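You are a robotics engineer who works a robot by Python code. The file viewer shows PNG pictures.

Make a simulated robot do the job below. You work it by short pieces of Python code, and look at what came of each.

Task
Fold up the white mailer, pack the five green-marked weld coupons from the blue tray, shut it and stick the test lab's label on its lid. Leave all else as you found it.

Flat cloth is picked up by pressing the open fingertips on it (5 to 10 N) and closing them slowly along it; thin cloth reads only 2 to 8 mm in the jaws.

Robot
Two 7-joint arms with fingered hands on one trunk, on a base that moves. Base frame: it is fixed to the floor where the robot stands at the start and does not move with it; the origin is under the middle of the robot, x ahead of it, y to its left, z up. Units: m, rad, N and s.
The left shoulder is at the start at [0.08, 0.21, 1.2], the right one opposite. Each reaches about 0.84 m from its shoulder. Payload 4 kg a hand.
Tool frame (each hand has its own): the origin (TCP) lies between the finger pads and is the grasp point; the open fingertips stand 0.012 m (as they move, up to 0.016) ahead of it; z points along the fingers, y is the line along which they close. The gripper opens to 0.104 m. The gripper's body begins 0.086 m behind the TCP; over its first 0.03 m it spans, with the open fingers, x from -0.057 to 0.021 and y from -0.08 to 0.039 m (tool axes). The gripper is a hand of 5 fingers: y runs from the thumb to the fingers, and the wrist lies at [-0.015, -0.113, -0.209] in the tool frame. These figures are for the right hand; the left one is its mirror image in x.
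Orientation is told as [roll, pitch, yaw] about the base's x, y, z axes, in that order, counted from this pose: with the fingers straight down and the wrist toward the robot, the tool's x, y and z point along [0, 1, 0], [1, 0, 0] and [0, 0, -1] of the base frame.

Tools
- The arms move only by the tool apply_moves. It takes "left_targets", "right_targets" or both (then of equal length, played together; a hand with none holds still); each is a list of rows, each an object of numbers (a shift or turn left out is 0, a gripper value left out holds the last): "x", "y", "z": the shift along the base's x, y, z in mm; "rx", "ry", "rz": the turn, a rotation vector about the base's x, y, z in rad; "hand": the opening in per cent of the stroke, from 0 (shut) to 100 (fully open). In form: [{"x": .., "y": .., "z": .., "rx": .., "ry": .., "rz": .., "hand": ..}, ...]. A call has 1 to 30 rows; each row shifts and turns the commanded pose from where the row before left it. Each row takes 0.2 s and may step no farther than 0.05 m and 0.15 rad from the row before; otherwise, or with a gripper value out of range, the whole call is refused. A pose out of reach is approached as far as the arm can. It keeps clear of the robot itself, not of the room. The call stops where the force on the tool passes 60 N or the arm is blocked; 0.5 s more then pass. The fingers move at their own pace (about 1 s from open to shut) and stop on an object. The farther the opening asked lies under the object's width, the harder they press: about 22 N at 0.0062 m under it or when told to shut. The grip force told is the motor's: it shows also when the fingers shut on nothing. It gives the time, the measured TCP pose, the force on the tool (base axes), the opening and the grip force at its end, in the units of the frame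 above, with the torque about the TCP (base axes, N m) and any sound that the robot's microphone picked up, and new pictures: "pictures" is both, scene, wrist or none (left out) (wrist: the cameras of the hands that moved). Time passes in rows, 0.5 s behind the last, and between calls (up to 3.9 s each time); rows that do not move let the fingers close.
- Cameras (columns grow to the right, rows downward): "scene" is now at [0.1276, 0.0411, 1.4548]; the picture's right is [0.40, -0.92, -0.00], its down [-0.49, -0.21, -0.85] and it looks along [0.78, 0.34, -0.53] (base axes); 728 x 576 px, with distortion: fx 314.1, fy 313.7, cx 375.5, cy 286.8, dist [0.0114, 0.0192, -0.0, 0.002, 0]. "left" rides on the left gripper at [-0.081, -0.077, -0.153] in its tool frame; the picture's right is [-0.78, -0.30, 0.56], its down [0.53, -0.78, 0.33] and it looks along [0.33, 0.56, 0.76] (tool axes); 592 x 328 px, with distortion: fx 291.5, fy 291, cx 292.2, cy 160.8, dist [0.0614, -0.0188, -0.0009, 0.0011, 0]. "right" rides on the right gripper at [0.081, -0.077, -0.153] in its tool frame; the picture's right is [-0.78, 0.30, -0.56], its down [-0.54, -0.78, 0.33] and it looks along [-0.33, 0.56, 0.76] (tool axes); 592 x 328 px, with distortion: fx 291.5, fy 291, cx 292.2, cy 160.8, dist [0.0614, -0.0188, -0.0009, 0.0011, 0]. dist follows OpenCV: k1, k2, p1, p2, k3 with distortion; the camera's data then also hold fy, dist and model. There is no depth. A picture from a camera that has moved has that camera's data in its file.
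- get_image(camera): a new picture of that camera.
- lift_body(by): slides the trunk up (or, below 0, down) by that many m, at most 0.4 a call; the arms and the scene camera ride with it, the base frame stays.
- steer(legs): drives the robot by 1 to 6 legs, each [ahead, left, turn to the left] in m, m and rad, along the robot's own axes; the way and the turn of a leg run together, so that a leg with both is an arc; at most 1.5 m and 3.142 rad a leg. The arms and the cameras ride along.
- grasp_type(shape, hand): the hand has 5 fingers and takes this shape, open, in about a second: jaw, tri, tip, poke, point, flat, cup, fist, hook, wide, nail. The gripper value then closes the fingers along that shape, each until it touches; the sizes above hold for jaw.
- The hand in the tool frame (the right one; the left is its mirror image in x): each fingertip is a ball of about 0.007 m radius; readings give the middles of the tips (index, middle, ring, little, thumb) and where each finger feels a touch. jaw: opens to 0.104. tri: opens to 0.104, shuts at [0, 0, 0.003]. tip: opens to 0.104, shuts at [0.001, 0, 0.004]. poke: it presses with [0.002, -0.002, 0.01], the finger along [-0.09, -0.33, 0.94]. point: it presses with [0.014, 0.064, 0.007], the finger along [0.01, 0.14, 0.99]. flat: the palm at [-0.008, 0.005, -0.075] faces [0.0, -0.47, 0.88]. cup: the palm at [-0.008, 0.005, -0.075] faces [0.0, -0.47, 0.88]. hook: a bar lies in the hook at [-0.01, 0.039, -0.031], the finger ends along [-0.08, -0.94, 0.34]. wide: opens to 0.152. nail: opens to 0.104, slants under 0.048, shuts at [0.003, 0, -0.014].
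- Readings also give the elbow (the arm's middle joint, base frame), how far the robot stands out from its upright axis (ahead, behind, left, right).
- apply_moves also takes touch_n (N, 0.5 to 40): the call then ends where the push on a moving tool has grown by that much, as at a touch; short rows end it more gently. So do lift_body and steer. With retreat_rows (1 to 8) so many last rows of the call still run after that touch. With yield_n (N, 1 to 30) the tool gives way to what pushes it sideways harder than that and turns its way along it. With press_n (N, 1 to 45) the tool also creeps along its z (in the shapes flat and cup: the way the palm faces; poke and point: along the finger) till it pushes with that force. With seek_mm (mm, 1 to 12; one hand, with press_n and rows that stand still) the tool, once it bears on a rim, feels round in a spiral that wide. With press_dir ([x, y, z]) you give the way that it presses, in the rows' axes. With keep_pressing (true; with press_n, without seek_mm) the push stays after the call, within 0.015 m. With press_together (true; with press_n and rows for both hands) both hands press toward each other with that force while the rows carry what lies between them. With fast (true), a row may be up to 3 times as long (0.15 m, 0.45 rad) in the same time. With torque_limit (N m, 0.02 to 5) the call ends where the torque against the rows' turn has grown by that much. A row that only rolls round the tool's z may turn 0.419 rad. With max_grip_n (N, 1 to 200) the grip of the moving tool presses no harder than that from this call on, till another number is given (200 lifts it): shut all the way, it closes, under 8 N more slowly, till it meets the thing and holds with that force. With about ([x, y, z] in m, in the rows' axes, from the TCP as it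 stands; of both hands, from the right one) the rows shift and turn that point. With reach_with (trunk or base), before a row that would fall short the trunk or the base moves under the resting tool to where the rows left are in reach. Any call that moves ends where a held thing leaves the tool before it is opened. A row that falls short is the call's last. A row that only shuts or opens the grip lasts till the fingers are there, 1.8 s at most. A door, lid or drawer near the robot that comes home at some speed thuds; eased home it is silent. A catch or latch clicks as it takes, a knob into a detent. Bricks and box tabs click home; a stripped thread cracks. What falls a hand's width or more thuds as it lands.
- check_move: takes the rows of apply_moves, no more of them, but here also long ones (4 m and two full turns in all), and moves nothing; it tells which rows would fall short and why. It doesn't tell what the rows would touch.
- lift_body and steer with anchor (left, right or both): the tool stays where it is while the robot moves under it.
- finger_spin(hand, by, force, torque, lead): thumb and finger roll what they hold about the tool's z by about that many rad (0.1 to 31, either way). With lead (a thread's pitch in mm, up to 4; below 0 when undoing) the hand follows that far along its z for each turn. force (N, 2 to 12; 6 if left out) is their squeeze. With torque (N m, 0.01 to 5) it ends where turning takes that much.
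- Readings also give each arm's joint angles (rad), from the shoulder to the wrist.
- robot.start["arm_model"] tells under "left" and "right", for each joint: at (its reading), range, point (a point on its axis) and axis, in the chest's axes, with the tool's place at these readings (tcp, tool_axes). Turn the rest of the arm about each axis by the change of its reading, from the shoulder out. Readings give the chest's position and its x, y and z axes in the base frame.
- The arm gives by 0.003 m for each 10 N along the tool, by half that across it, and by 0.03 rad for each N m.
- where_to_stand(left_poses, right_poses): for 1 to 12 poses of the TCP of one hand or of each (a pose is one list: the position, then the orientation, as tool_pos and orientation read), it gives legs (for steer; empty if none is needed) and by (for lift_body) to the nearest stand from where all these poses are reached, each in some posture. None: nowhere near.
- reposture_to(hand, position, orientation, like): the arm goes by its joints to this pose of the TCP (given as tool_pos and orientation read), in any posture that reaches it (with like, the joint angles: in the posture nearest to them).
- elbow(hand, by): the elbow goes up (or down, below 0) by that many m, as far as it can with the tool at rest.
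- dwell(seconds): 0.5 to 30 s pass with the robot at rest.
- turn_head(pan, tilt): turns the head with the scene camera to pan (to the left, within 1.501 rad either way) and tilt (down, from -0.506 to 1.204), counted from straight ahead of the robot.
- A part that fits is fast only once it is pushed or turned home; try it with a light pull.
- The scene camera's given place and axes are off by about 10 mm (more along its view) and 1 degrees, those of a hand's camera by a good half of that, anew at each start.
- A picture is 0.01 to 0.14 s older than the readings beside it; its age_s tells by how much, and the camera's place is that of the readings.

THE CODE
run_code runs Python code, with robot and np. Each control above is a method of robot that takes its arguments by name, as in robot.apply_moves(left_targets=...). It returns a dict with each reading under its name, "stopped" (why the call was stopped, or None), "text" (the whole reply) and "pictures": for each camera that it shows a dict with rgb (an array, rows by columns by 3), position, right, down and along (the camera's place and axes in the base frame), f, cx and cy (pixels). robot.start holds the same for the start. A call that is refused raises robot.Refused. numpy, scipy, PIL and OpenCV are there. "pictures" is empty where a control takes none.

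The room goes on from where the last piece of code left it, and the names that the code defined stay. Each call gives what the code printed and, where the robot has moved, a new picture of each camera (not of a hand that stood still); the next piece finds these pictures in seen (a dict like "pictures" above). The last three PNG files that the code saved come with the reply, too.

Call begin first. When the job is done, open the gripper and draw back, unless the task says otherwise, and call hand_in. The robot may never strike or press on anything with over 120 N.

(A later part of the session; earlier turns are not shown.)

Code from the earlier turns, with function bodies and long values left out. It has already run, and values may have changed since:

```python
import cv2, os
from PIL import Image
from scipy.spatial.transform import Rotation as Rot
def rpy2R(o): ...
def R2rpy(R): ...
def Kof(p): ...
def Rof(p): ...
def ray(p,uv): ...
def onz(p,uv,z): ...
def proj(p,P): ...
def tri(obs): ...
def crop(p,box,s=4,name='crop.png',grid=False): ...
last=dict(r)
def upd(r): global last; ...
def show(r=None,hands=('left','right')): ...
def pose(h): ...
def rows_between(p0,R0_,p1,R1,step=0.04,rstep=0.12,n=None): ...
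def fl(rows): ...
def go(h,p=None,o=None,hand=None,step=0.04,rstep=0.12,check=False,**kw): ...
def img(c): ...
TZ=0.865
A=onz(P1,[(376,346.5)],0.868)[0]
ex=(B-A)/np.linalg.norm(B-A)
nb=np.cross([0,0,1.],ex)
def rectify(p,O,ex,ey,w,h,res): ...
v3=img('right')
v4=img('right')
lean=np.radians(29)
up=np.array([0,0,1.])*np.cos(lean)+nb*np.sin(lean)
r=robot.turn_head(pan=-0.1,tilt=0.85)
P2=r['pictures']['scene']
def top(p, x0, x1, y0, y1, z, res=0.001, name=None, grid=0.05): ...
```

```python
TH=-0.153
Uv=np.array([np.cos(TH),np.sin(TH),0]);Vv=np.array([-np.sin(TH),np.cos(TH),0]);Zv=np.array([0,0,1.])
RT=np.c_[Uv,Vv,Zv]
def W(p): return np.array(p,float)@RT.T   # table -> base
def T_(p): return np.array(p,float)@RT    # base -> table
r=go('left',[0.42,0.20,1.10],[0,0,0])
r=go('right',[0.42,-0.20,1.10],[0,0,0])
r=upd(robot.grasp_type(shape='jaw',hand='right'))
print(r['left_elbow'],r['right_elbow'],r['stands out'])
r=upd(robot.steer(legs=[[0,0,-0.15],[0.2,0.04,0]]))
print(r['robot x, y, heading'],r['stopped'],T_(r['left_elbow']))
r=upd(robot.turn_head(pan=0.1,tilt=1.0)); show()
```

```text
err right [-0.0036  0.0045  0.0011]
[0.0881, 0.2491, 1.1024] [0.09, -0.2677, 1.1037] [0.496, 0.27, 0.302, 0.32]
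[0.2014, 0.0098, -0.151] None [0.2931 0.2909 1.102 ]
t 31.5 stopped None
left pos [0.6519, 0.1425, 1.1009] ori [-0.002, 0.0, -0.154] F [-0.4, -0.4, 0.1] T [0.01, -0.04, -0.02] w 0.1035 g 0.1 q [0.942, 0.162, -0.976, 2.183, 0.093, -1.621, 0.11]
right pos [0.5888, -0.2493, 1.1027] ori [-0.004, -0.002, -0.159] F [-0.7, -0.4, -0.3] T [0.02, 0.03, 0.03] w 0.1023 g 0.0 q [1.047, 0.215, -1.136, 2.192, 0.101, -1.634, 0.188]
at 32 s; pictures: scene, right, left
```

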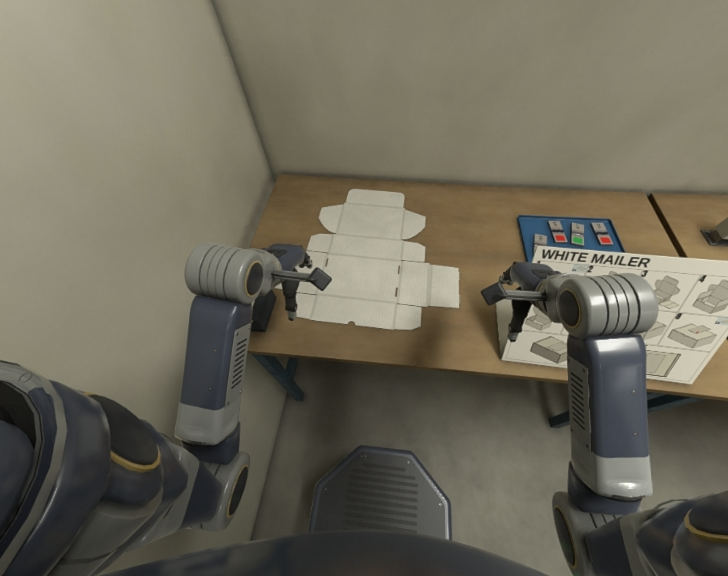

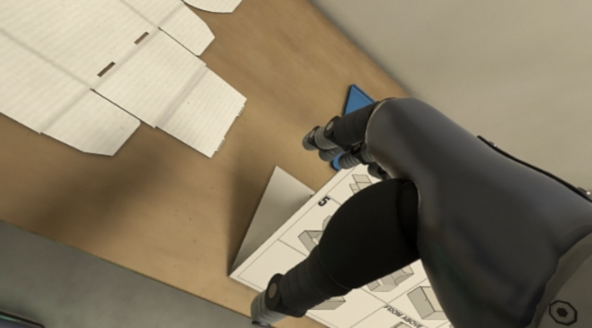

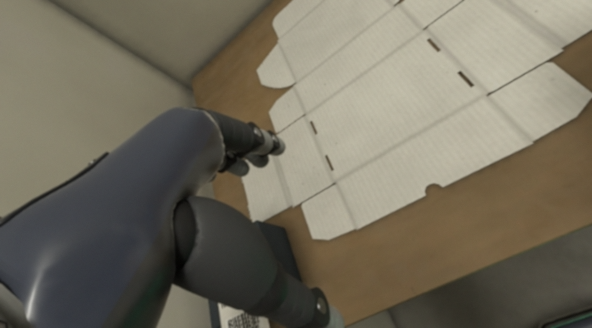

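```python
def TP(p):  # picture dict in table frame
    q=dict(p)
    for k in ('position','right','down','along'): q[k]=T_(p[k])
    return q
def timg(c): return TP(img(c))
def tpose(h):
    p,R=pose(h); return T_(p),RT.T@R
def tR(o): return rpy2R(o) if np.ndim(o)==1 else np.array(o)
def tgo(h,p=None,o=None,**kw):
    return go(h,None if p is None else W(p),None if o is None else RT@tR(o),**kw)
def tips(h):
    p,R=tpose(h); return p+np.array(last[h+'_fingertips'])@R.T
def st(hands=('left','right'),tp=False):
    r=last
    print('t',r.get('t'),'stopped',r.get('stopped'))
    for h in hands:
        p,R=tpose(h)
        print(h,r[h+'_shape'],'p',p,'o',np.round(R2rpy(R),3),'F',np.round(T_(r[h+'_contact_force']),1),'w',r[h+'_width'],'g',r[h+'_grasp_force'],'q',r[h+'_joint angles'],'elb',np.round(T_(r[h+'_elbow']),3))
        if tp: print(tips(h))
    known=set(robot.start.keys())
    for k in r:
        if k not in known: print('  ',k,':',r[k])
r=tgo('left',[0.72,0.20,1.06],[0,0,0]); L1=timg('left')
r=tgo('right',[0.72,-0.05,1.06],[0,0,0]); R1=timg('right')
st()
top(L1,0.6,1.2,-0.2,0.45,TZ,0.0006,'l.png');top(R1,0.6,1.2,-0.2,0.45,TZ,0.0006,'r.png');
```

```text
err left [ 0.0015  0.0001 -0.0059]
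t 33.9 stopped None
left jaw p [0.7198 0.2008 1.056 ] o [-0.002 -0.004 -0.001] F [ 0.5 -0.5  0.8] w 0.1035 g 0.1 q [0.649, 0.435, -0.951, 1.772, 0.133, -1.403, 0.391] elb [0.366 0.331 1.122]
right jaw p [ 0.7217 -0.0482  1.0623] o [ 0.001 -0.002  0.002] F [ 1.1 -0.7  0.2] w 0.1023 g 0.0 q [0.454, 0.562, -1.047, 1.714, 0.105, -1.461, 0.67] elb [ 0.412 -0.252  1.141]
   right joints allow a turn about the tool's z of : [1.047, -3.491]
at 34 s; pictures: scene, right, left, l.png, r.png
```

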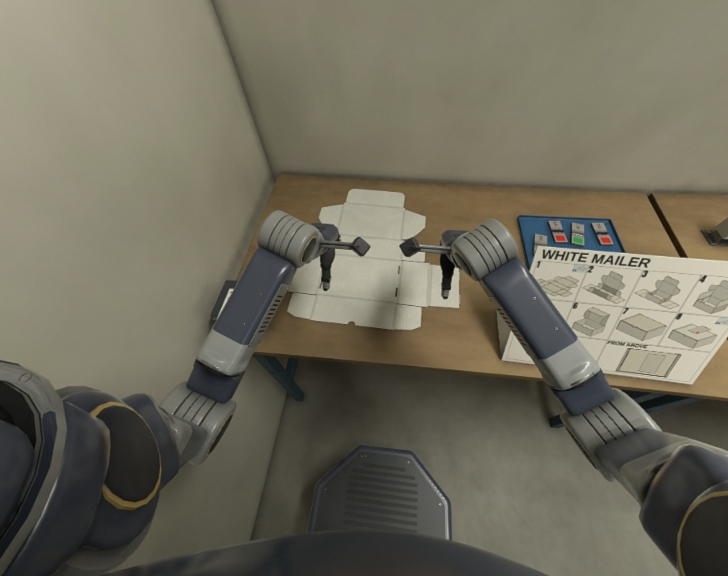

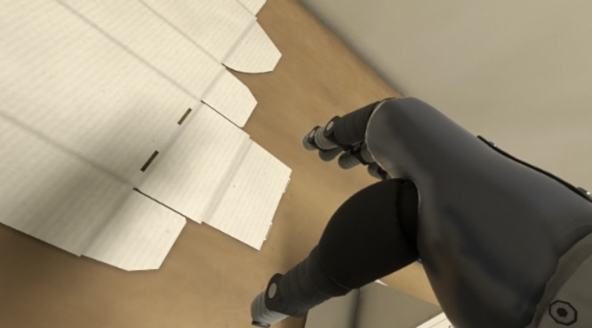

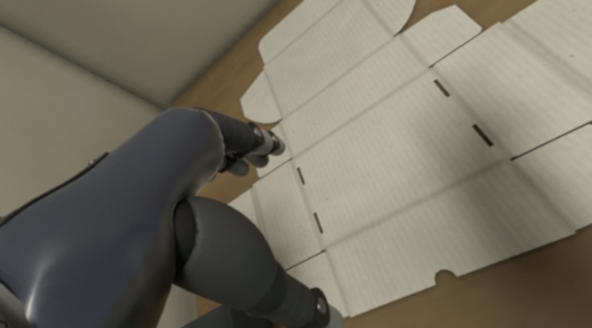

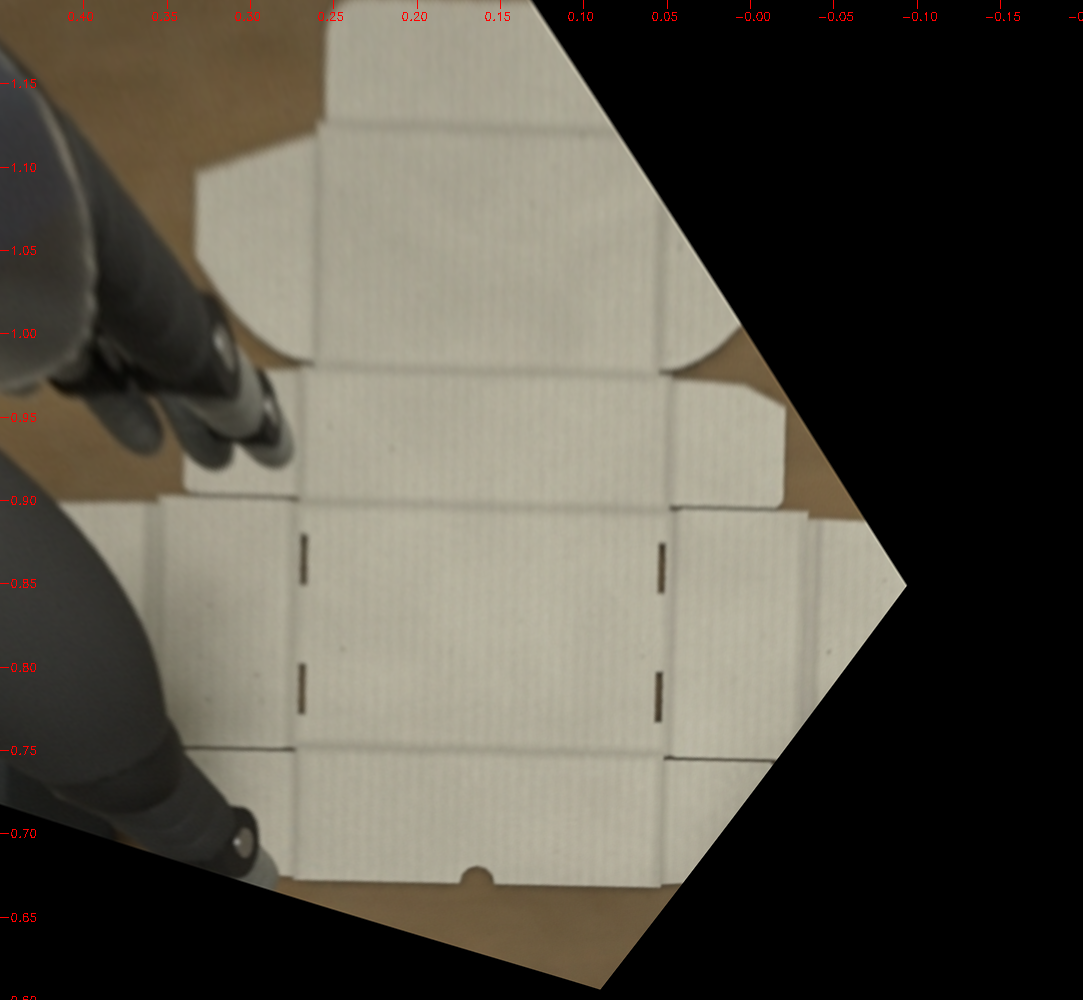

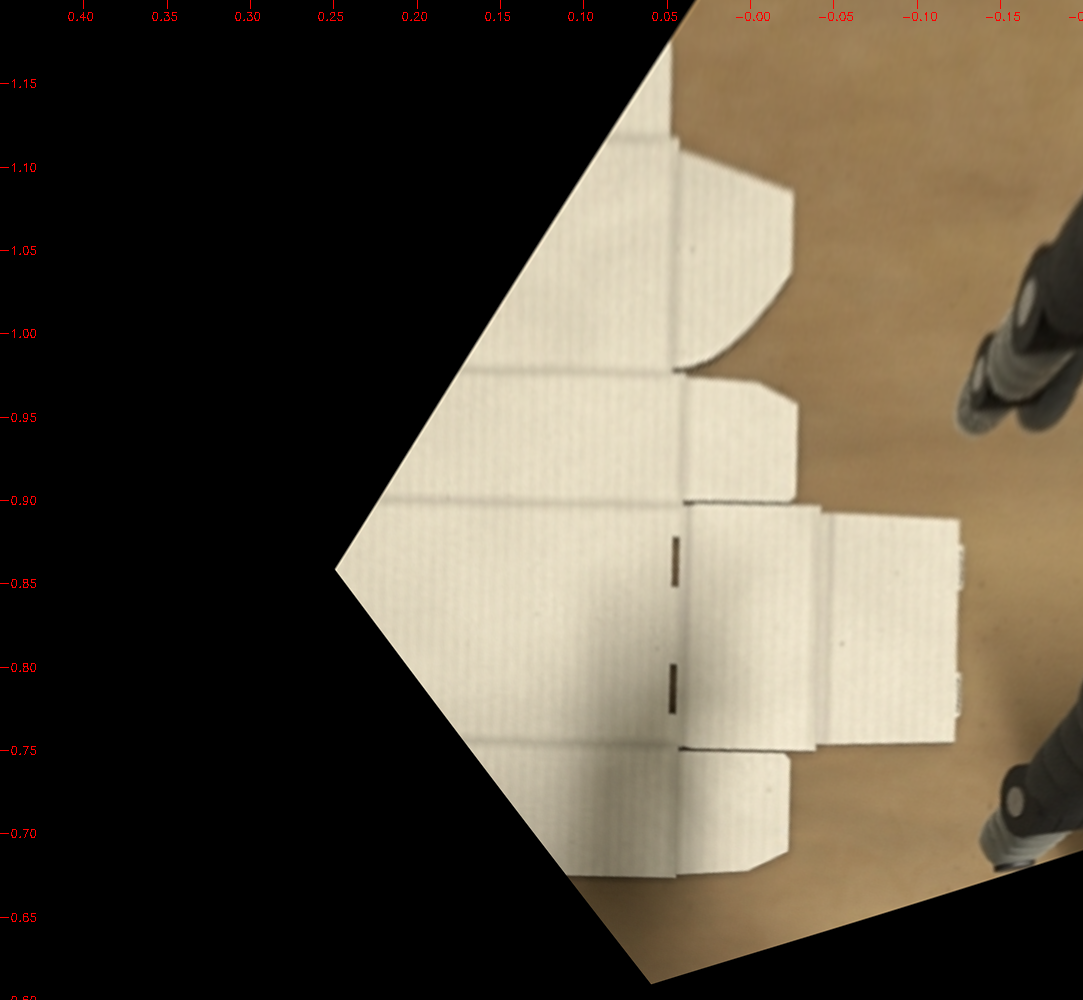

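```python
r=tgo('left',[0.62,0.30,1.06],[0,0,0])
print(tgo('right',[0.62,0.10,1.25],[0,-0.3,1.3],check=True))
r=tgo('right',[0.66,-0.02,1.2],[0,-0.3,0.6])
r=tgo('right',[0.62,0.08,1.27],[-0.5,-0.3,1.4]); st()
r=upd(robot.turn_head(pan=0.0,tilt=0.7))
```

```text
every row is in reach
right fingertips at the last pose, as now bent (base frame): [[0.644, 0.057, 1.262], [0.66, 0.052, 1.261], [0.675, 0.045, 1.265], [0.684, 0.03, 1.281], [0.603, -0.047, 1.228]]
t 39.2 stopped None
left jaw p [0.6192 0.3006 1.0628] o [ 0.002  0.002 -0.   ] F [-0.5  0.1  0. ] w 0.1035 g 0.0 q [1.11, 0.024, -0.833, 2.1, 0.178, -1.489, -0.229] elb [0.268 0.254 1.101]
right jaw p [0.6195 0.0827 1.2709] o [-0.498 -0.305  1.399] F [ 0.4  0.6 -0.6] w 0.1023 g 0.1 q [0.442, 0.958, -1.058, 2.168, 0.798, -1.304, -0.176] elb [ 0.492 -0.29   1.22 ]
   right joints allow a turn about the tool's z of : [4.189, -3.491]
at 40 s; pictures: scene, right, left
```

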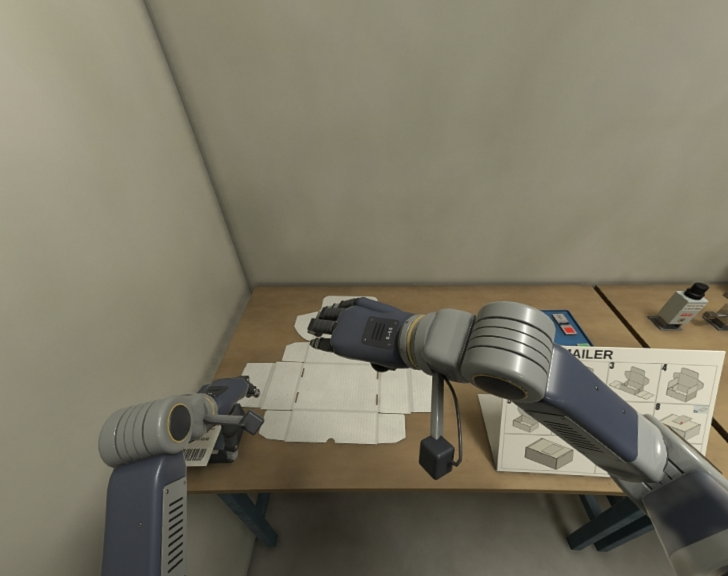

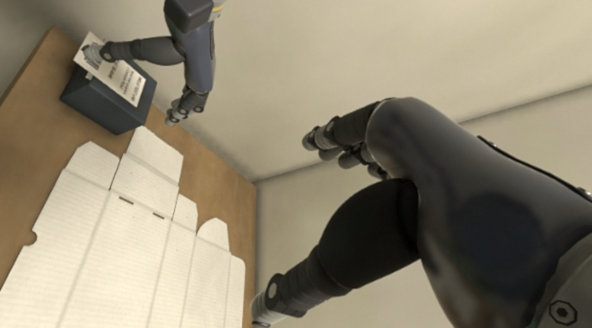

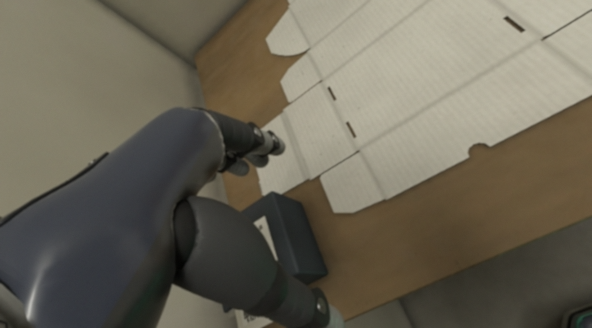

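```python
def frame(xa,long):  # tool x and hand long axis (0,.6,.8)
    xa=np.array(xa,float);xa/=np.linalg.norm(xa);l=np.array(long,float);l-=xa*(l@xa);l/=np.linalg.norm(l)
    m=np.cross(l,xa) # tool (0,.8,-.6)
    return np.c_[xa,0.6*l+0.8*m,0.8*l-0.6*m]
Rv=frame([-0.6,-0.05,0.78],[0.3,0.92,0.24]); print(np.linalg.det(Rv),R2rpy(Rv))
print(tgo('right',[0.58,0.10,1.33],Rv,check=True))
r=tgo('right',[0.58,0.10,1.33],Rv); st(('right',))
def toolview(h,p,x=0.006):
    P,R=tpose(h)
    im=rectify(p,P+R@np.array([x,-0.14,-0.20]),R[:,1],R[:,2],0.28,0.24,0.0007).copy()
    for y in np.arange(-0.12,0.14,0.02):
        X=int((y+0.14)/0.0007); cv2.line(im,(X,0),(X,im.shape[0]),(255,0,0) if abs(y)<1e-6 else (90,160,255),1) if int(round(y*100))%4==0 else None
    for z in np.arange(-0.2,0.04,0.04):
        Y=int((z+0.2)/0.0007); cv2.line(im,(0,Y),(im.shape[1],Y),(255,0,0) if abs(z)<1e-6 else (90,160,255),1)
    return im
shapeims={};shapetips={}
for s,op in (('jaw',100),('jaw',0),('poke',None),('point',None),('nail',40),('nail',0),('flat',None),('hook',None),('wide',None)):
    if last['right_shape']!=s: r=upd(robot.grasp_type(shape=s,hand='right'))
    if op is not None: r=upd(robot.apply_moves(right_targets=[{'hand':op}]))
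    im=toolview('right',timg('scene')); cv2.putText(im,f'{s} {op}',(5,15),0,0.6,(255,255,0),2)
    shapeims[s,op]=im; shapetips[s,op]=np.array(last['right_fingertips']); print(s,op,last['right_fingertips'],last['right_width'])
L=list(shapeims.values())
Image.fromarray(np.vstack([np.hstack(L[i:i+3]) for i in (0,3,6)])).save('shapes.png')
```

```text
0.9999999999999996 [ 1.4321 -0.6447  0.3113]
every row is in reach
right fingertips at the last pose, as now bent (base frame): [[0.631, 0.021, 1.368], [0.643, 0.022, 1.356], [0.654, 0.017, 1.344], [0.66, -0.002, 1.331], [0.543, 0.005, 1.294]]
t 43.6 stopped None
right jaw p [0.5811 0.102  1.3293] o [ 1.434 -0.648  0.31 ] F [-0.4  0.  -0.8] w 0.1023 g 0.0 q [0.574, 0.197, -0.805, 1.972, 1.688, -0.92, -0.143] elb [ 0.315 -0.206  1.104]
   right joints allow a turn about the tool's z of : [2.793, -2.967]
jaw 100 [[0.0069, 0.0565, 0.0036], [-0.0116, 0.0586, 0.0039], [-0.0266, 0.0602, 0.0002], [-0.0419, 0.054, -0.018], [-0.0001, -0.0592, 0.0016]] 0.1023
jaw 0 [[0.006, 0.0378, 0.0072], [-0.0105, -0.0041, 0.0006], [-0.0278, 0.0235, 0.0], [-0.0426, 0.0258, -0.0117], [0.004, 0.0222, -0.0106]] 0.0193
poke None [[0.0031, 0.0024, 0.0038], [-0.0098, -0.003, -0.0438], [-0.0249, -0.0068, -0.049], [-0.0382, -0.0085, -0.0559], [0.0097, 0.0, -0.038]] 0.0002
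point None [[0.0137, 0.0647, -0.0002], [-0.0094, -0.0081, -0.0529], [-0.0249, -0.0101, -0.0605], [-0.0374, -0.0111, -0.0624], [0.0182, 0.033, -0.0273]] 0.0002
nail 40 [[0.0008, 0.0283, -0.0146], [-0.009, -0.0028, -0.0472], [-0.025, -0.007, -0.0547], [-0.0366, -0.0081, -0.0615], [0.001, -0.0282, -0.0145]] 0.0426
nail 0 [[0.0044, 0.0047, -0.0131], [-0.0093, -0.0024, -0.048], [-0.025, -0.007, -0.0547], [-0.0367, -0.0083, -0.0626], [0.0037, -0.0067, -0.0155]] 0.0
flat None [[0.0109, 0.0953, -0.0236], [-0.0109, 0.1014, -0.0151], [-0.033, 0.0938, -0.0207], [-0.0545, 0.0668, -0.0282], [0.0456, 0.053, -0.0459]] 0.0962
hook None [[0.0081, 0.0354, -0.0154], [-0.0094, 0.0398, -0.009], [-0.0288, 0.036, -0.0126], [-0.0483, 0.0246, -0.0293], [0.0493, 0.0489, -0.0418]] 0.0403
wide None [[0.006, 0.0795, -0.0128], [-0.0106, 0.0788, -0.0116], [-0.0278, 0.0799, -0.0144], [-0.0463, 0.0757, -0.0348], [0.0066, -0.0778, -0.0111]] 0.1277
at 61 s; pictures: scene, right, shapes.png
```

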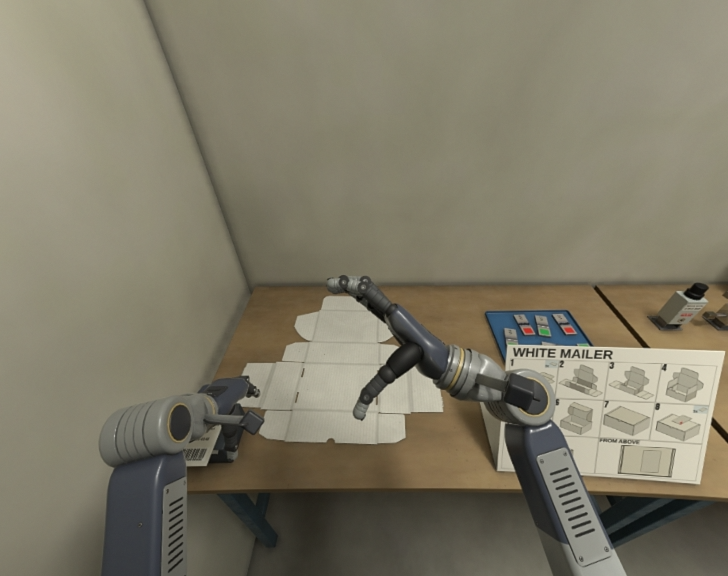

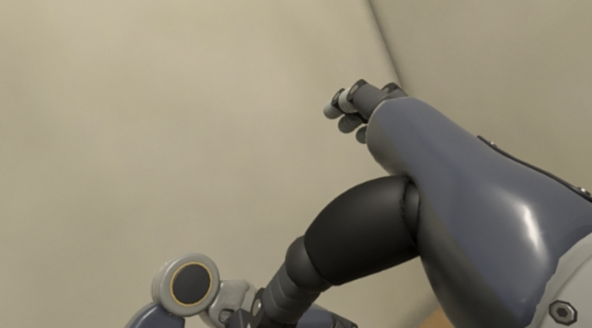

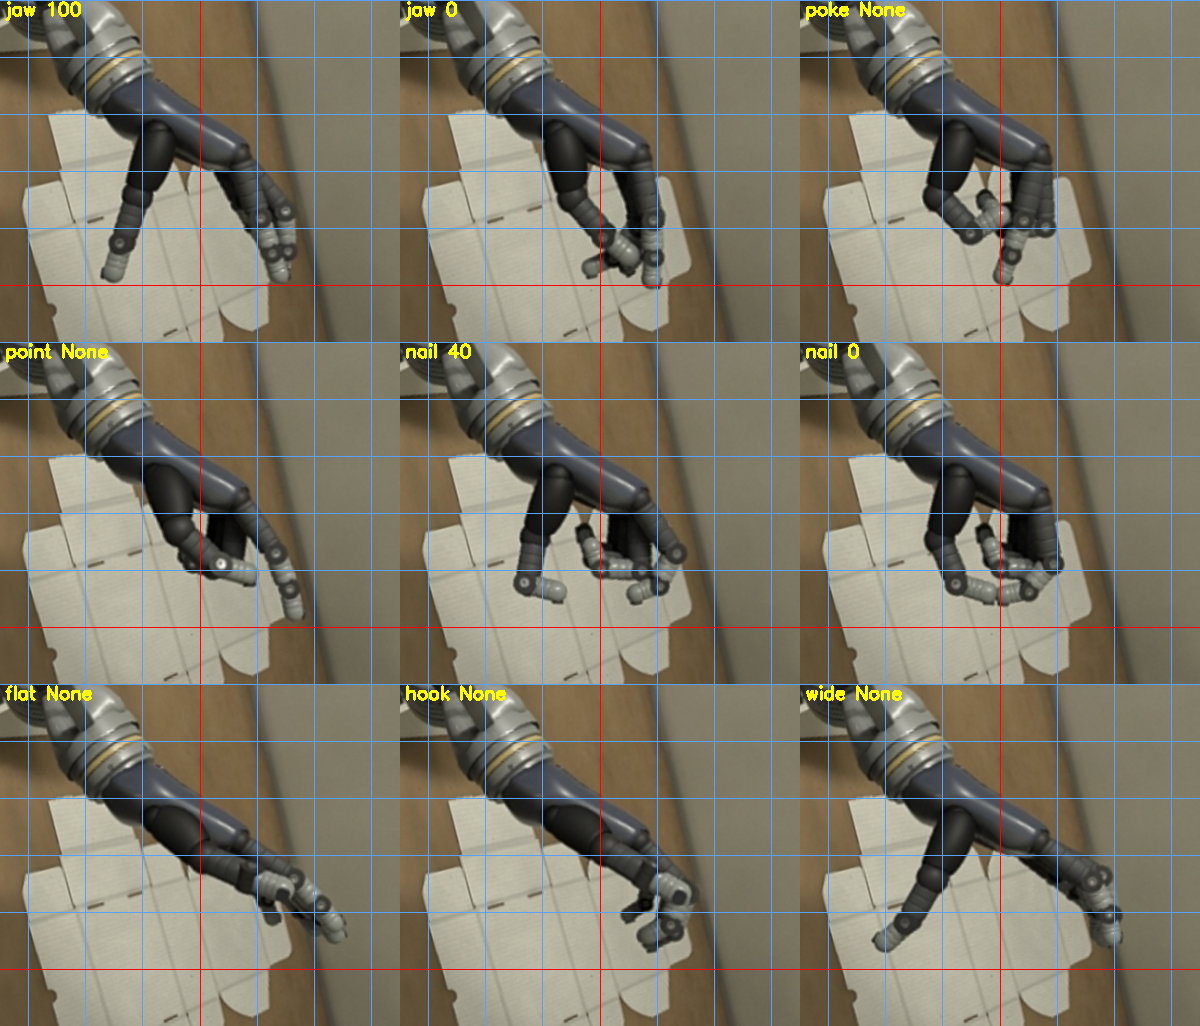

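```python
r=upd(robot.grasp_type(shape='poke',hand='right'))
r=tgo('right',[0.64,-0.02,1.2],[0,-0.3,0.6])
r=tgo('right',[0.63,-0.06,1.0],[0,0,0])
r=upd(robot.turn_head(pan=0.1,tilt=1.0))
def tmove(h,d,n=1,**kw):
    d=W(d)*1000/n
    return upd(robot.apply_moves(**{h+'_targets':fl([dict(x=d[0],y=d[1],z=d[2])]*n)},**kw))
r=tgo('right',[0.63,-0.06,0.915],[0,0,0])
r=tmove('right',[0,0,-0.06],20,touch_n=2); st(('right',),True)
print(r['text'][-600:])
```

```text
t 73.8 stopped stopped in row 19 (right hand): the force on the tool changed by as much as was asked; the commanded pose now lies on the row's line, as far along as the tool got
right poke p [ 0.6317 -0.0595  0.8611] o [-0.003  0.     0.   ] F [-0.3 -0.4 -0.1] w 0.0001 g 0.0 q [0.897, -0.225, -1.037, 1.489, -0.344, -0.742, 0.241] elb [ 0.22  -0.12   1.111]
[[ 0.6318 -0.0572  0.8578]
 [ 0.6277 -0.0682  0.9081]
 [ 0.6248 -0.0845  0.9161]
 [ 0.6241 -0.0966  0.9233]
 [ 0.6289 -0.0537  0.9021]]
   right joints allow a turn about the tool's z of : [1.396, -3.491]
   stopped in row 19 (right hand) : the force on the tool changed by as much as was asked; the commanded pose now lies on the row's line, as far along as the tool got
225, -1.037, 1.489, -0.344, -0.742, 0.241]
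right_elbow: [0.1992, -0.1523, 1.1106]
right joints allow a turn about the tool's z of: [1.396, -3.491]
trunk travel left (down, up): [-0.774, 0.066]
robot x, y, heading: [0.2013, 0.0097, -0.151]
stands out: [0.493, 0.27, 0.324, 0.3]
chest position: [0.2084, 0.0088, 1.3991]
chest axes: [[0.9883, -0.1528, -0.0015], [0.1528, 0.9883, -0.0004], [0.0015, 0.0002, 1.0]]
head pan, tilt: [0.099, 1.0]
stopped in row 19 (right hand): the force on the tool changed by as much as was asked; the commanded pose now lies on the row's line, as far along as the tool got
at 74 s; pictures: scene, right
```

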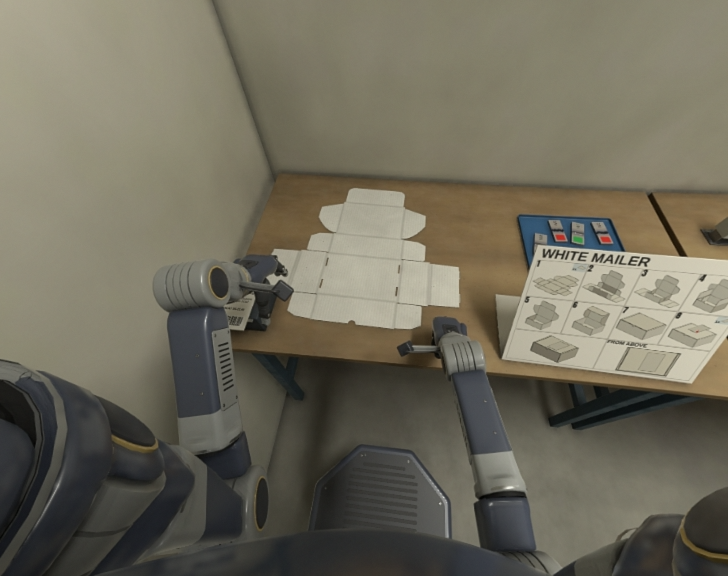

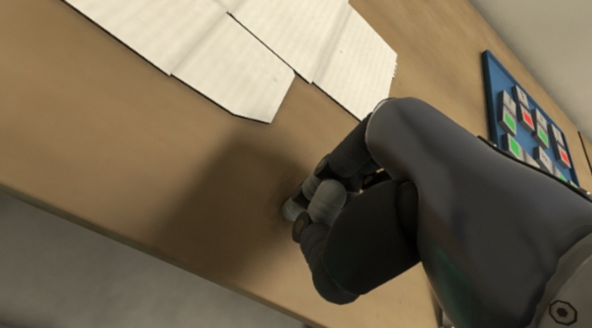

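```python
r=upd(robot.apply_moves(right_targets=[{}]*8,press_n=3,press_dir=[0,0,-1])); st(('right',),True)
r=tgo('right',[0.63,-0.06,0.95],[0,0,0])
calib={'right':[],'left':[],'scene':[]}
def grab(c): 
    p=timg(c); 
    if c!='scene': p['tool']=tpose(c)
    else: p['head']=last['head pan, tilt']
    calib[c].append(p); return p
for pan,tilt in ((0.1,1.0),(0.4,0.8),(-0.2,1.15),(0.1,1.2)):
    r=upd(robot.turn_head(pan=pan,tilt=tilt)); grab('scene')
r=upd(robot.turn_head(pan=0.1,tilt=1.0))
for p,o in (([0.72,0.0,1.0],[0,0,0]),([0.76,0.06,1.05],[0,0,0.6]),([0.78,0.08,0.98],[0,-0.3,0.5]),([0.74,0.02,0.93],[0,-0.2,0.3]),([0.72,-0.04,1.12],[0,0,0.3])):
    r=tgo('right',p,o); r=upd(robot.dwell(seconds=0.5)); grab('right')
r=tgo('right',[0.62,-0.10,1.05],[0,0,0])
r=upd(robot.grasp_type(shape='poke',hand='left'))
for p,o in (([0.72,0.26,1.02],[0,0,0]),([0.76,0.18,1.05],[0,0,-0.4]),([0.78,0.16,0.97],[0,-0.3,-0.3]),([0.74,0.18,0.93],[0,-0.2,0.0]),([0.70,0.22,1.12],[0,0,-0.2])):
    r=tgo('left',p,o); r=upd(robot.dwell(seconds=0.5)); grab('left'); print(T_(r['left_elbow']))
r=tgo('left',[0.62,0.28,1.06],[0,0,0])
st()
TZ=0.850
ims=[top(p,0.62,1.2,-0.15,0.45,TZ+0.003,0.002) for c in ('scene','right','left') for p in calib[c]]
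ims.append(ims[0]*0)
Image.fromarray(np.vstack([np.hstack(ims[i:i+5]) for i in (0,5,10)])).save('all.png')
```

```text
t 75.8 stopped None
right poke p [ 0.6315 -0.06    0.8609] o [-0.002 -0.002 -0.   ] F [-1.7  0.3  3.2] w 0.0001 g 0.1 q [0.897, -0.218, -1.042, 1.485, -0.342, -0.742, 0.248] elb [ 0.221 -0.123  1.111]
[[ 0.6316 -0.0577  0.8576]
 [ 0.6274 -0.0687  0.9079]
 [ 0.6245 -0.0849  0.9158]
 [ 0.6238 -0.0971  0.9231]
 [ 0.6286 -0.0542  0.9019]]
   left_mean force : [-0.13, -0.06, -0.08]
   right_mean force : [-0.54, -0.35, 3.23]
   right_touch : [[0.0055, 0.002, 0.0111], None, None, None, None]
   right joints allow a turn about the tool's z of : [1.396, -3.491]
err right [ 0.0037  0.0029 -0.0008]
[0.338  0.3226 1.1125]
[0.4064 0.3529 1.1473]
[0.3314 0.3084 1.1075]
[0.2936 0.2739 1.1004]
[0.3814 0.3374 1.1305]
t 104.6 stopped None
left poke p [0.6182 0.2786 1.0568] o [-0.001 -0.004  0.004] F [-0.3  0.3  0.5] w 0.0 g 0.0 q [0.922, -0.031, -0.707, 2.11, 0.112, -1.449, -0.194] elb [0.256 0.239 1.101]
right poke p [ 0.6193 -0.1025  1.0495] o [ 0.004  0.005 -0.003] F [-0.9  0.3 -0.3] w 0.0001 g 0.1 q [0.883, -0.049, -1.089, 2.086, -0.159, -1.429, 0.168] elb [ 0.253 -0.16   1.102]
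   left joints allow a turn about the tool's z of : [3.84, -1.222]
at 105 s; pictures: scene, right, left, all.png
```

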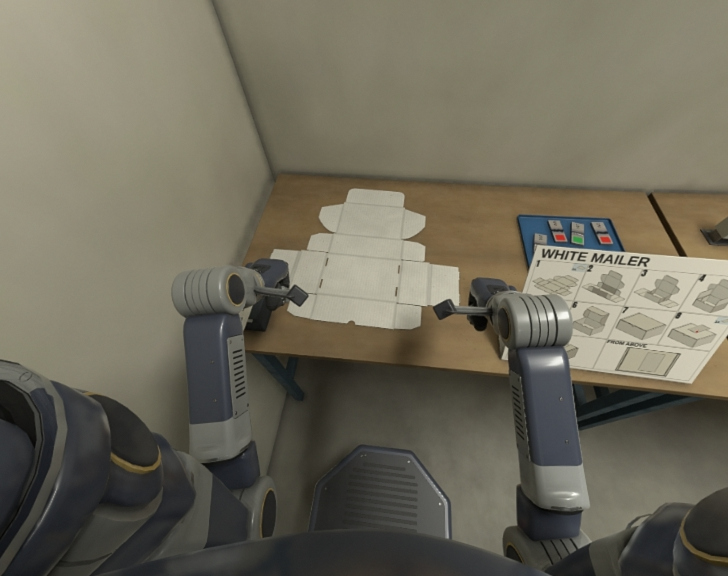

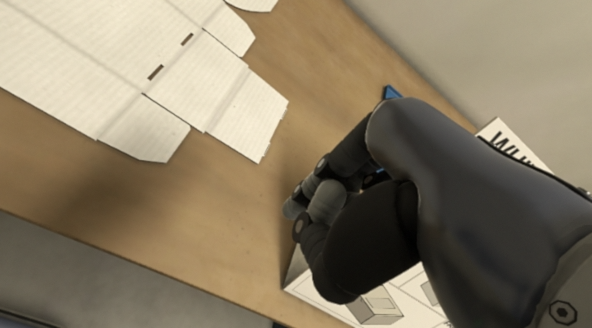

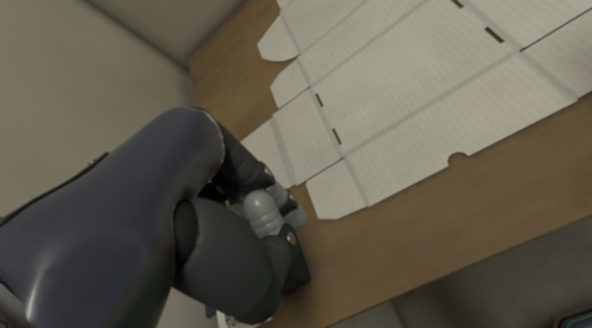

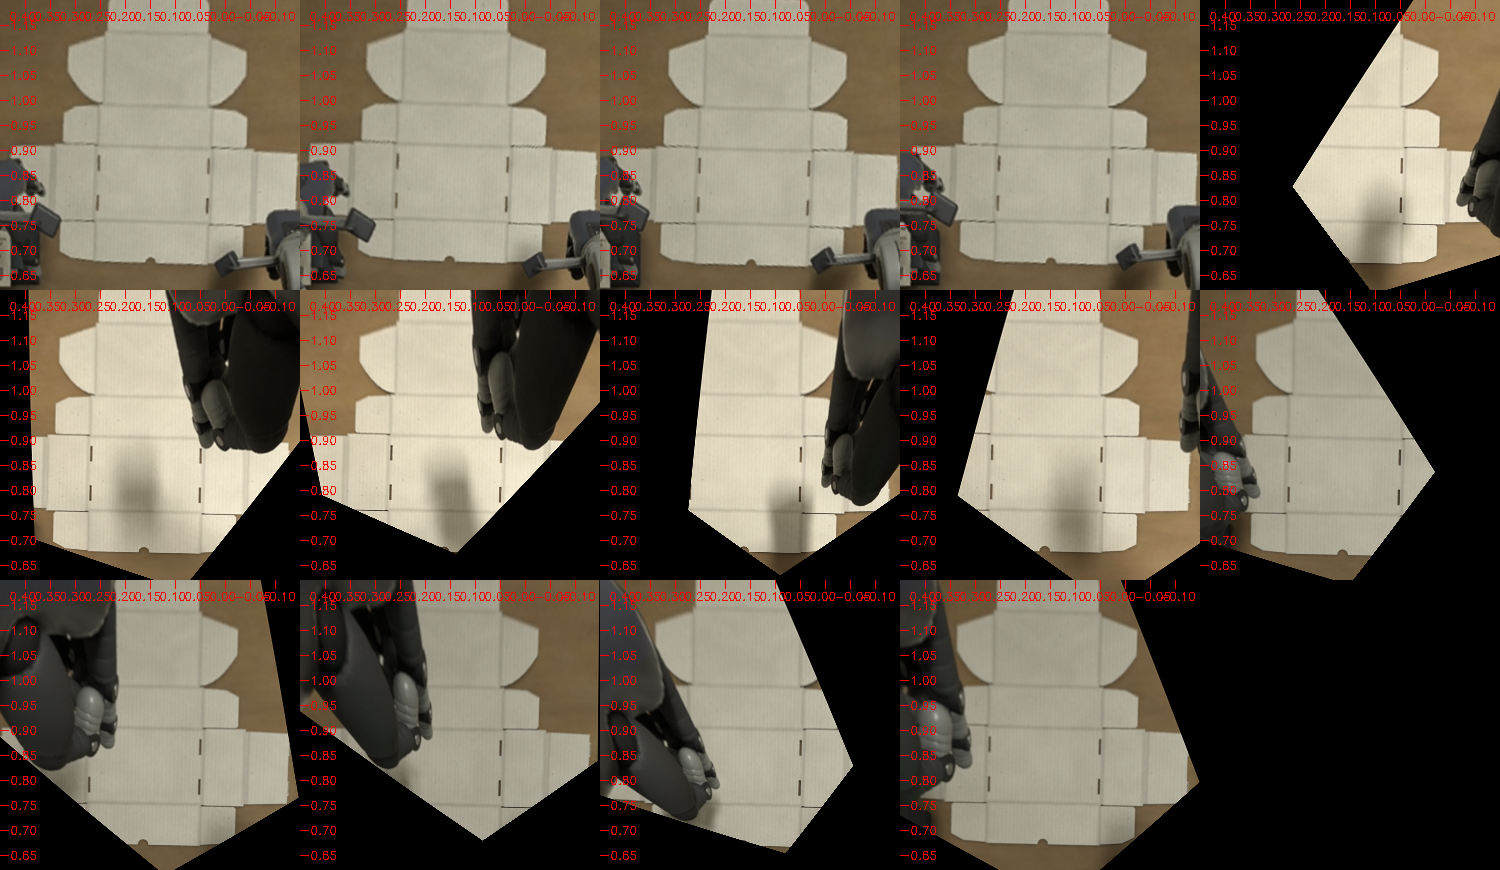

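```python
from scipy.optimize import least_squares
ZB=TZ+0.0025
def patch(p,c,half,res=0.001,z=None):
    z=ZB if z is None else z
    return rectify(p,[c[0]+half,c[1]+half,z],[0,-1,0],[-1,0,0],2*half+res/2,2*half+res/2,res)
def g(im): return cv2.GaussianBlur(cv2.cvtColor(im,cv2.COLOR_RGB2GRAY).astype(np.float32),(0,0),1.2)
refA=calib['right'][1]; refB=calib['right'][4]; refC=calib['left'][0]
top(refA,0.62,1.25,-0.15,0.45,ZB,0.0007,'a.png');top(refB,0.62,1.25,-0.15,0.45,ZB,0.0007,'b.png');
```

```text
at 105 s; pictures: a.png, b.png
```

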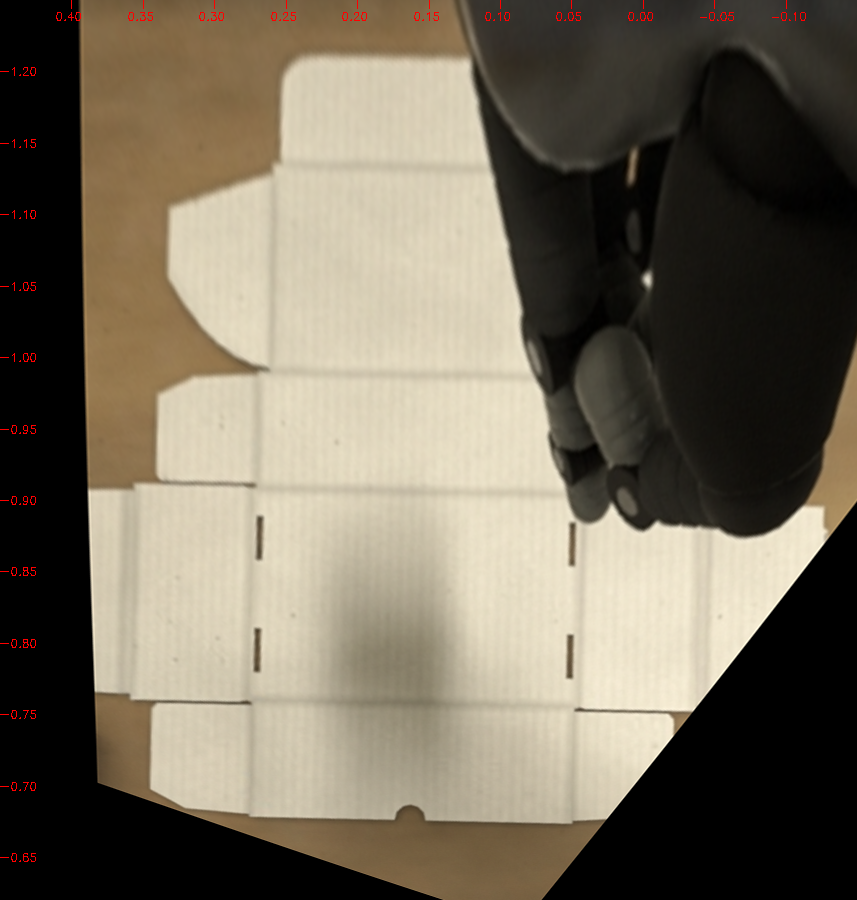

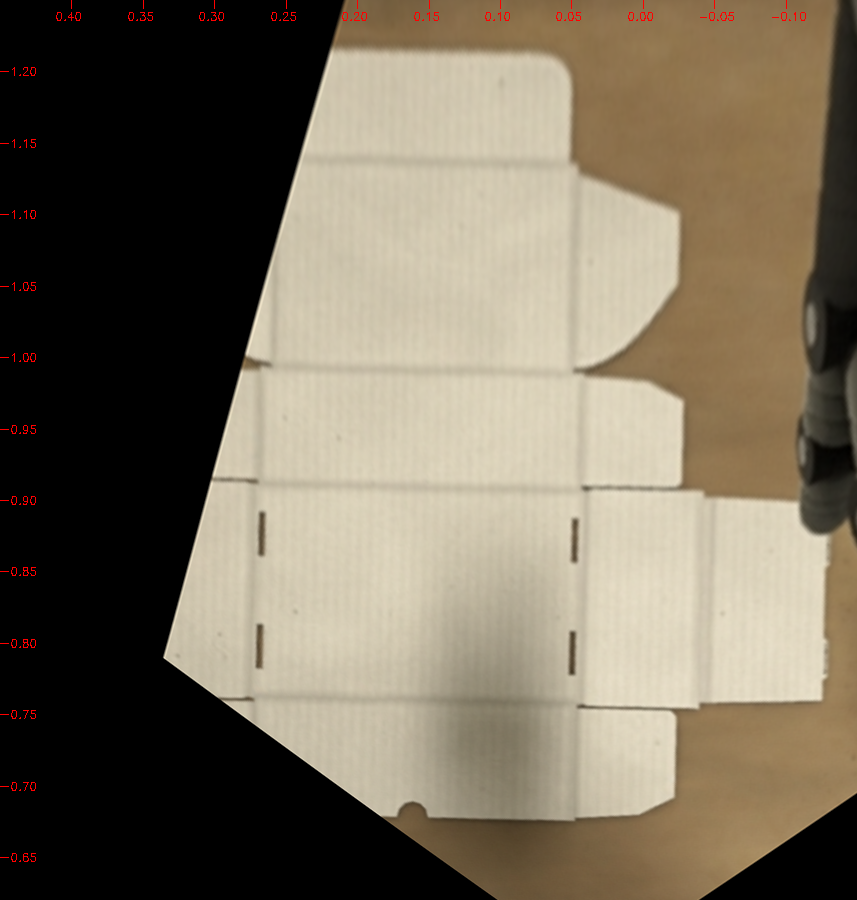

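```python
feats=[(refA,(0.874,0.268)),(refA,(0.795,0.270)),(refB,(0.872,0.048)),(refB,(0.793,0.05)),(refB,(0.683,0.162)),
(refA,(0.692,0.335)),(refA,(0.98,0.33)),(refA,(1.10,0.328)),(refA,(1.205,0.248)),(refB,(1.208,0.057)),(refB,(1.10,-0.022)),(refB,(0.975,-0.018)),(refB,(0.687,-0.012)),(refB,(0.765,-0.12)),(refB,(0.992,0.03)),(refA,(0.995,0.28)),(refB,(0.752,-0.026)),(refA,(0.912,0.345))]
obs=[]
for fi,(ref,c) in enumerate(feats):
    t=g(patch(ref,c,0.022))
    for cam in calib:
        for k,p in enumerate(calib[cam]):
            pi=patch(p,c,0.042); s=g(pi)
            m=cv2.matchTemplate(s,t,cv2.TM_CCOEFF_NORMED); _,mx,_,(x,y)=cv2.minMaxLoc(m)
            if mx<0.85 or x in(0,m.shape[1]-1) or y in (0,m.shape[0]-1): continue
            if pi[y:y+45,x:x+45].max(2).min()<12: continue
            dx=0.5*(m[y,x-1]-m[y,x+1])/(m[y,x-1]-2*m[y,x]+m[y,x+1]);dy=0.5*(m[y-1,x]-m[y+1,x])/(m[y-1,x]-2*m[y,x]+m[y+1,x])
            P=[c[0]-(y+dy-20)*0.001,c[1]-(x+dx-20)*0.001,ZB]
            obs.append((fi,cam,k,proj(p,P)[0]))
print(len(obs),[sum(o[1]==c for o in obs) for c in calib])
cams=['scene','right','left']
def corr(p,x):
    q=dict(p);R=Rof(p); q['position']=np.array(p['position'])+x[:3]@R
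    R2=Rot.from_rotvec(x[3:6]).as_matrix()@R
    q['right'],q['down'],q['along']=R2; return q
idx={};n=0
for cam in cams:
    for k in range(len(calib[cam])): idx[cam,k]=n;n+=1
NV=n
def resid(x):
    out=[]
    F=x[18:18+2*len(feats)].reshape(-1,2); V=x[18+2*len(feats):].reshape(-1,6)
    qs={(cam,k):corr(calib[cam][k],x[6*cams.index(cam):6*cams.index(cam)+6]+V[idx[cam,k]]) for cam,k in idx}
    for fi,cam,k,uv in obs: out+=list((proj(qs[cam,k],[F[fi,0],F[fi,1],ZB])[0]-uv)/0.4)
    out+=list(x[:18]/np.array(([0.008]*3+[0.015]*3)+([0.004]*3+[0.008]*3)*2))
    out+=list((V/np.array([0.0007]*3+[0.002]*3)).ravel())
    return np.array(out)
x0=np.r_[np.zeros(18),np.array([c for _,c in feats]).ravel(),np.zeros(6*NV)]
sol=least_squares(resid,x0,loss='soft_l1',x_scale=0.003)
rr=resid(sol.x)[:2*len(obs)]*0.4; print(np.sqrt(np.mean(rr**2)),np.median(abs(rr)))
CAL={c:sol.x[6*i:6*i+6] for i,c in enumerate(cams)}; print(CAL)
print(sol.x[18:18+2*len(feats)].reshape(-1,2)); print(sol.x[18+2*len(feats):].reshape(-1,6).std(0))
def timg(c): return corr(TP(img(c)),CAL[c])
top(corr(calib['scene'][3],CAL['scene']),0.52,1.3,-0.3,0.55,ZB,0.0008,'a.png');top(corr(refB,CAL['right']),0.62,1.25,-0.15,0.45,ZB,0.0006,'b.png');
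```

```text
136 [40, 38, 58]
0.6495625110708717 0.05331686047125572
{'scene': array([-0.0074,  0.0016,  0.0026,  0.0004,  0.0092,  0.0043]), 'right': array([-0.0034,  0.0019, -0.0033,  0.001 ,  0.0012, -0.0016]), 'left': array([-0.002 , -0.0031,  0.0032,  0.0085, -0.0118, -0.0022])}
[[ 0.87    0.2685]
 [ 0.7912  0.2707]
 [ 0.8649  0.05  ]
 [ 0.7858  0.0519]
 [ 0.6767  0.1647]
 [ 0.8347  0.2276]
 [ 0.9762  0.33  ]
 [ 1.0966  0.328 ]
 [ 1.2012  0.2476]
 [ 1.199   0.0586]
 [ 1.0918 -0.02  ]
 [ 0.9673 -0.0159]
 [ 0.6801 -0.0095]
 [ 0.7578 -0.1175]
 [ 0.9842  0.0321]
 [ 0.991   0.2804]
 [ 0.745  -0.0236]
 [ 0.9082  0.3452]]
[0.0002 0.0003 0.0003 0.0009 0.0008 0.0005]
at 105 s; pictures: a.png, b.png
```

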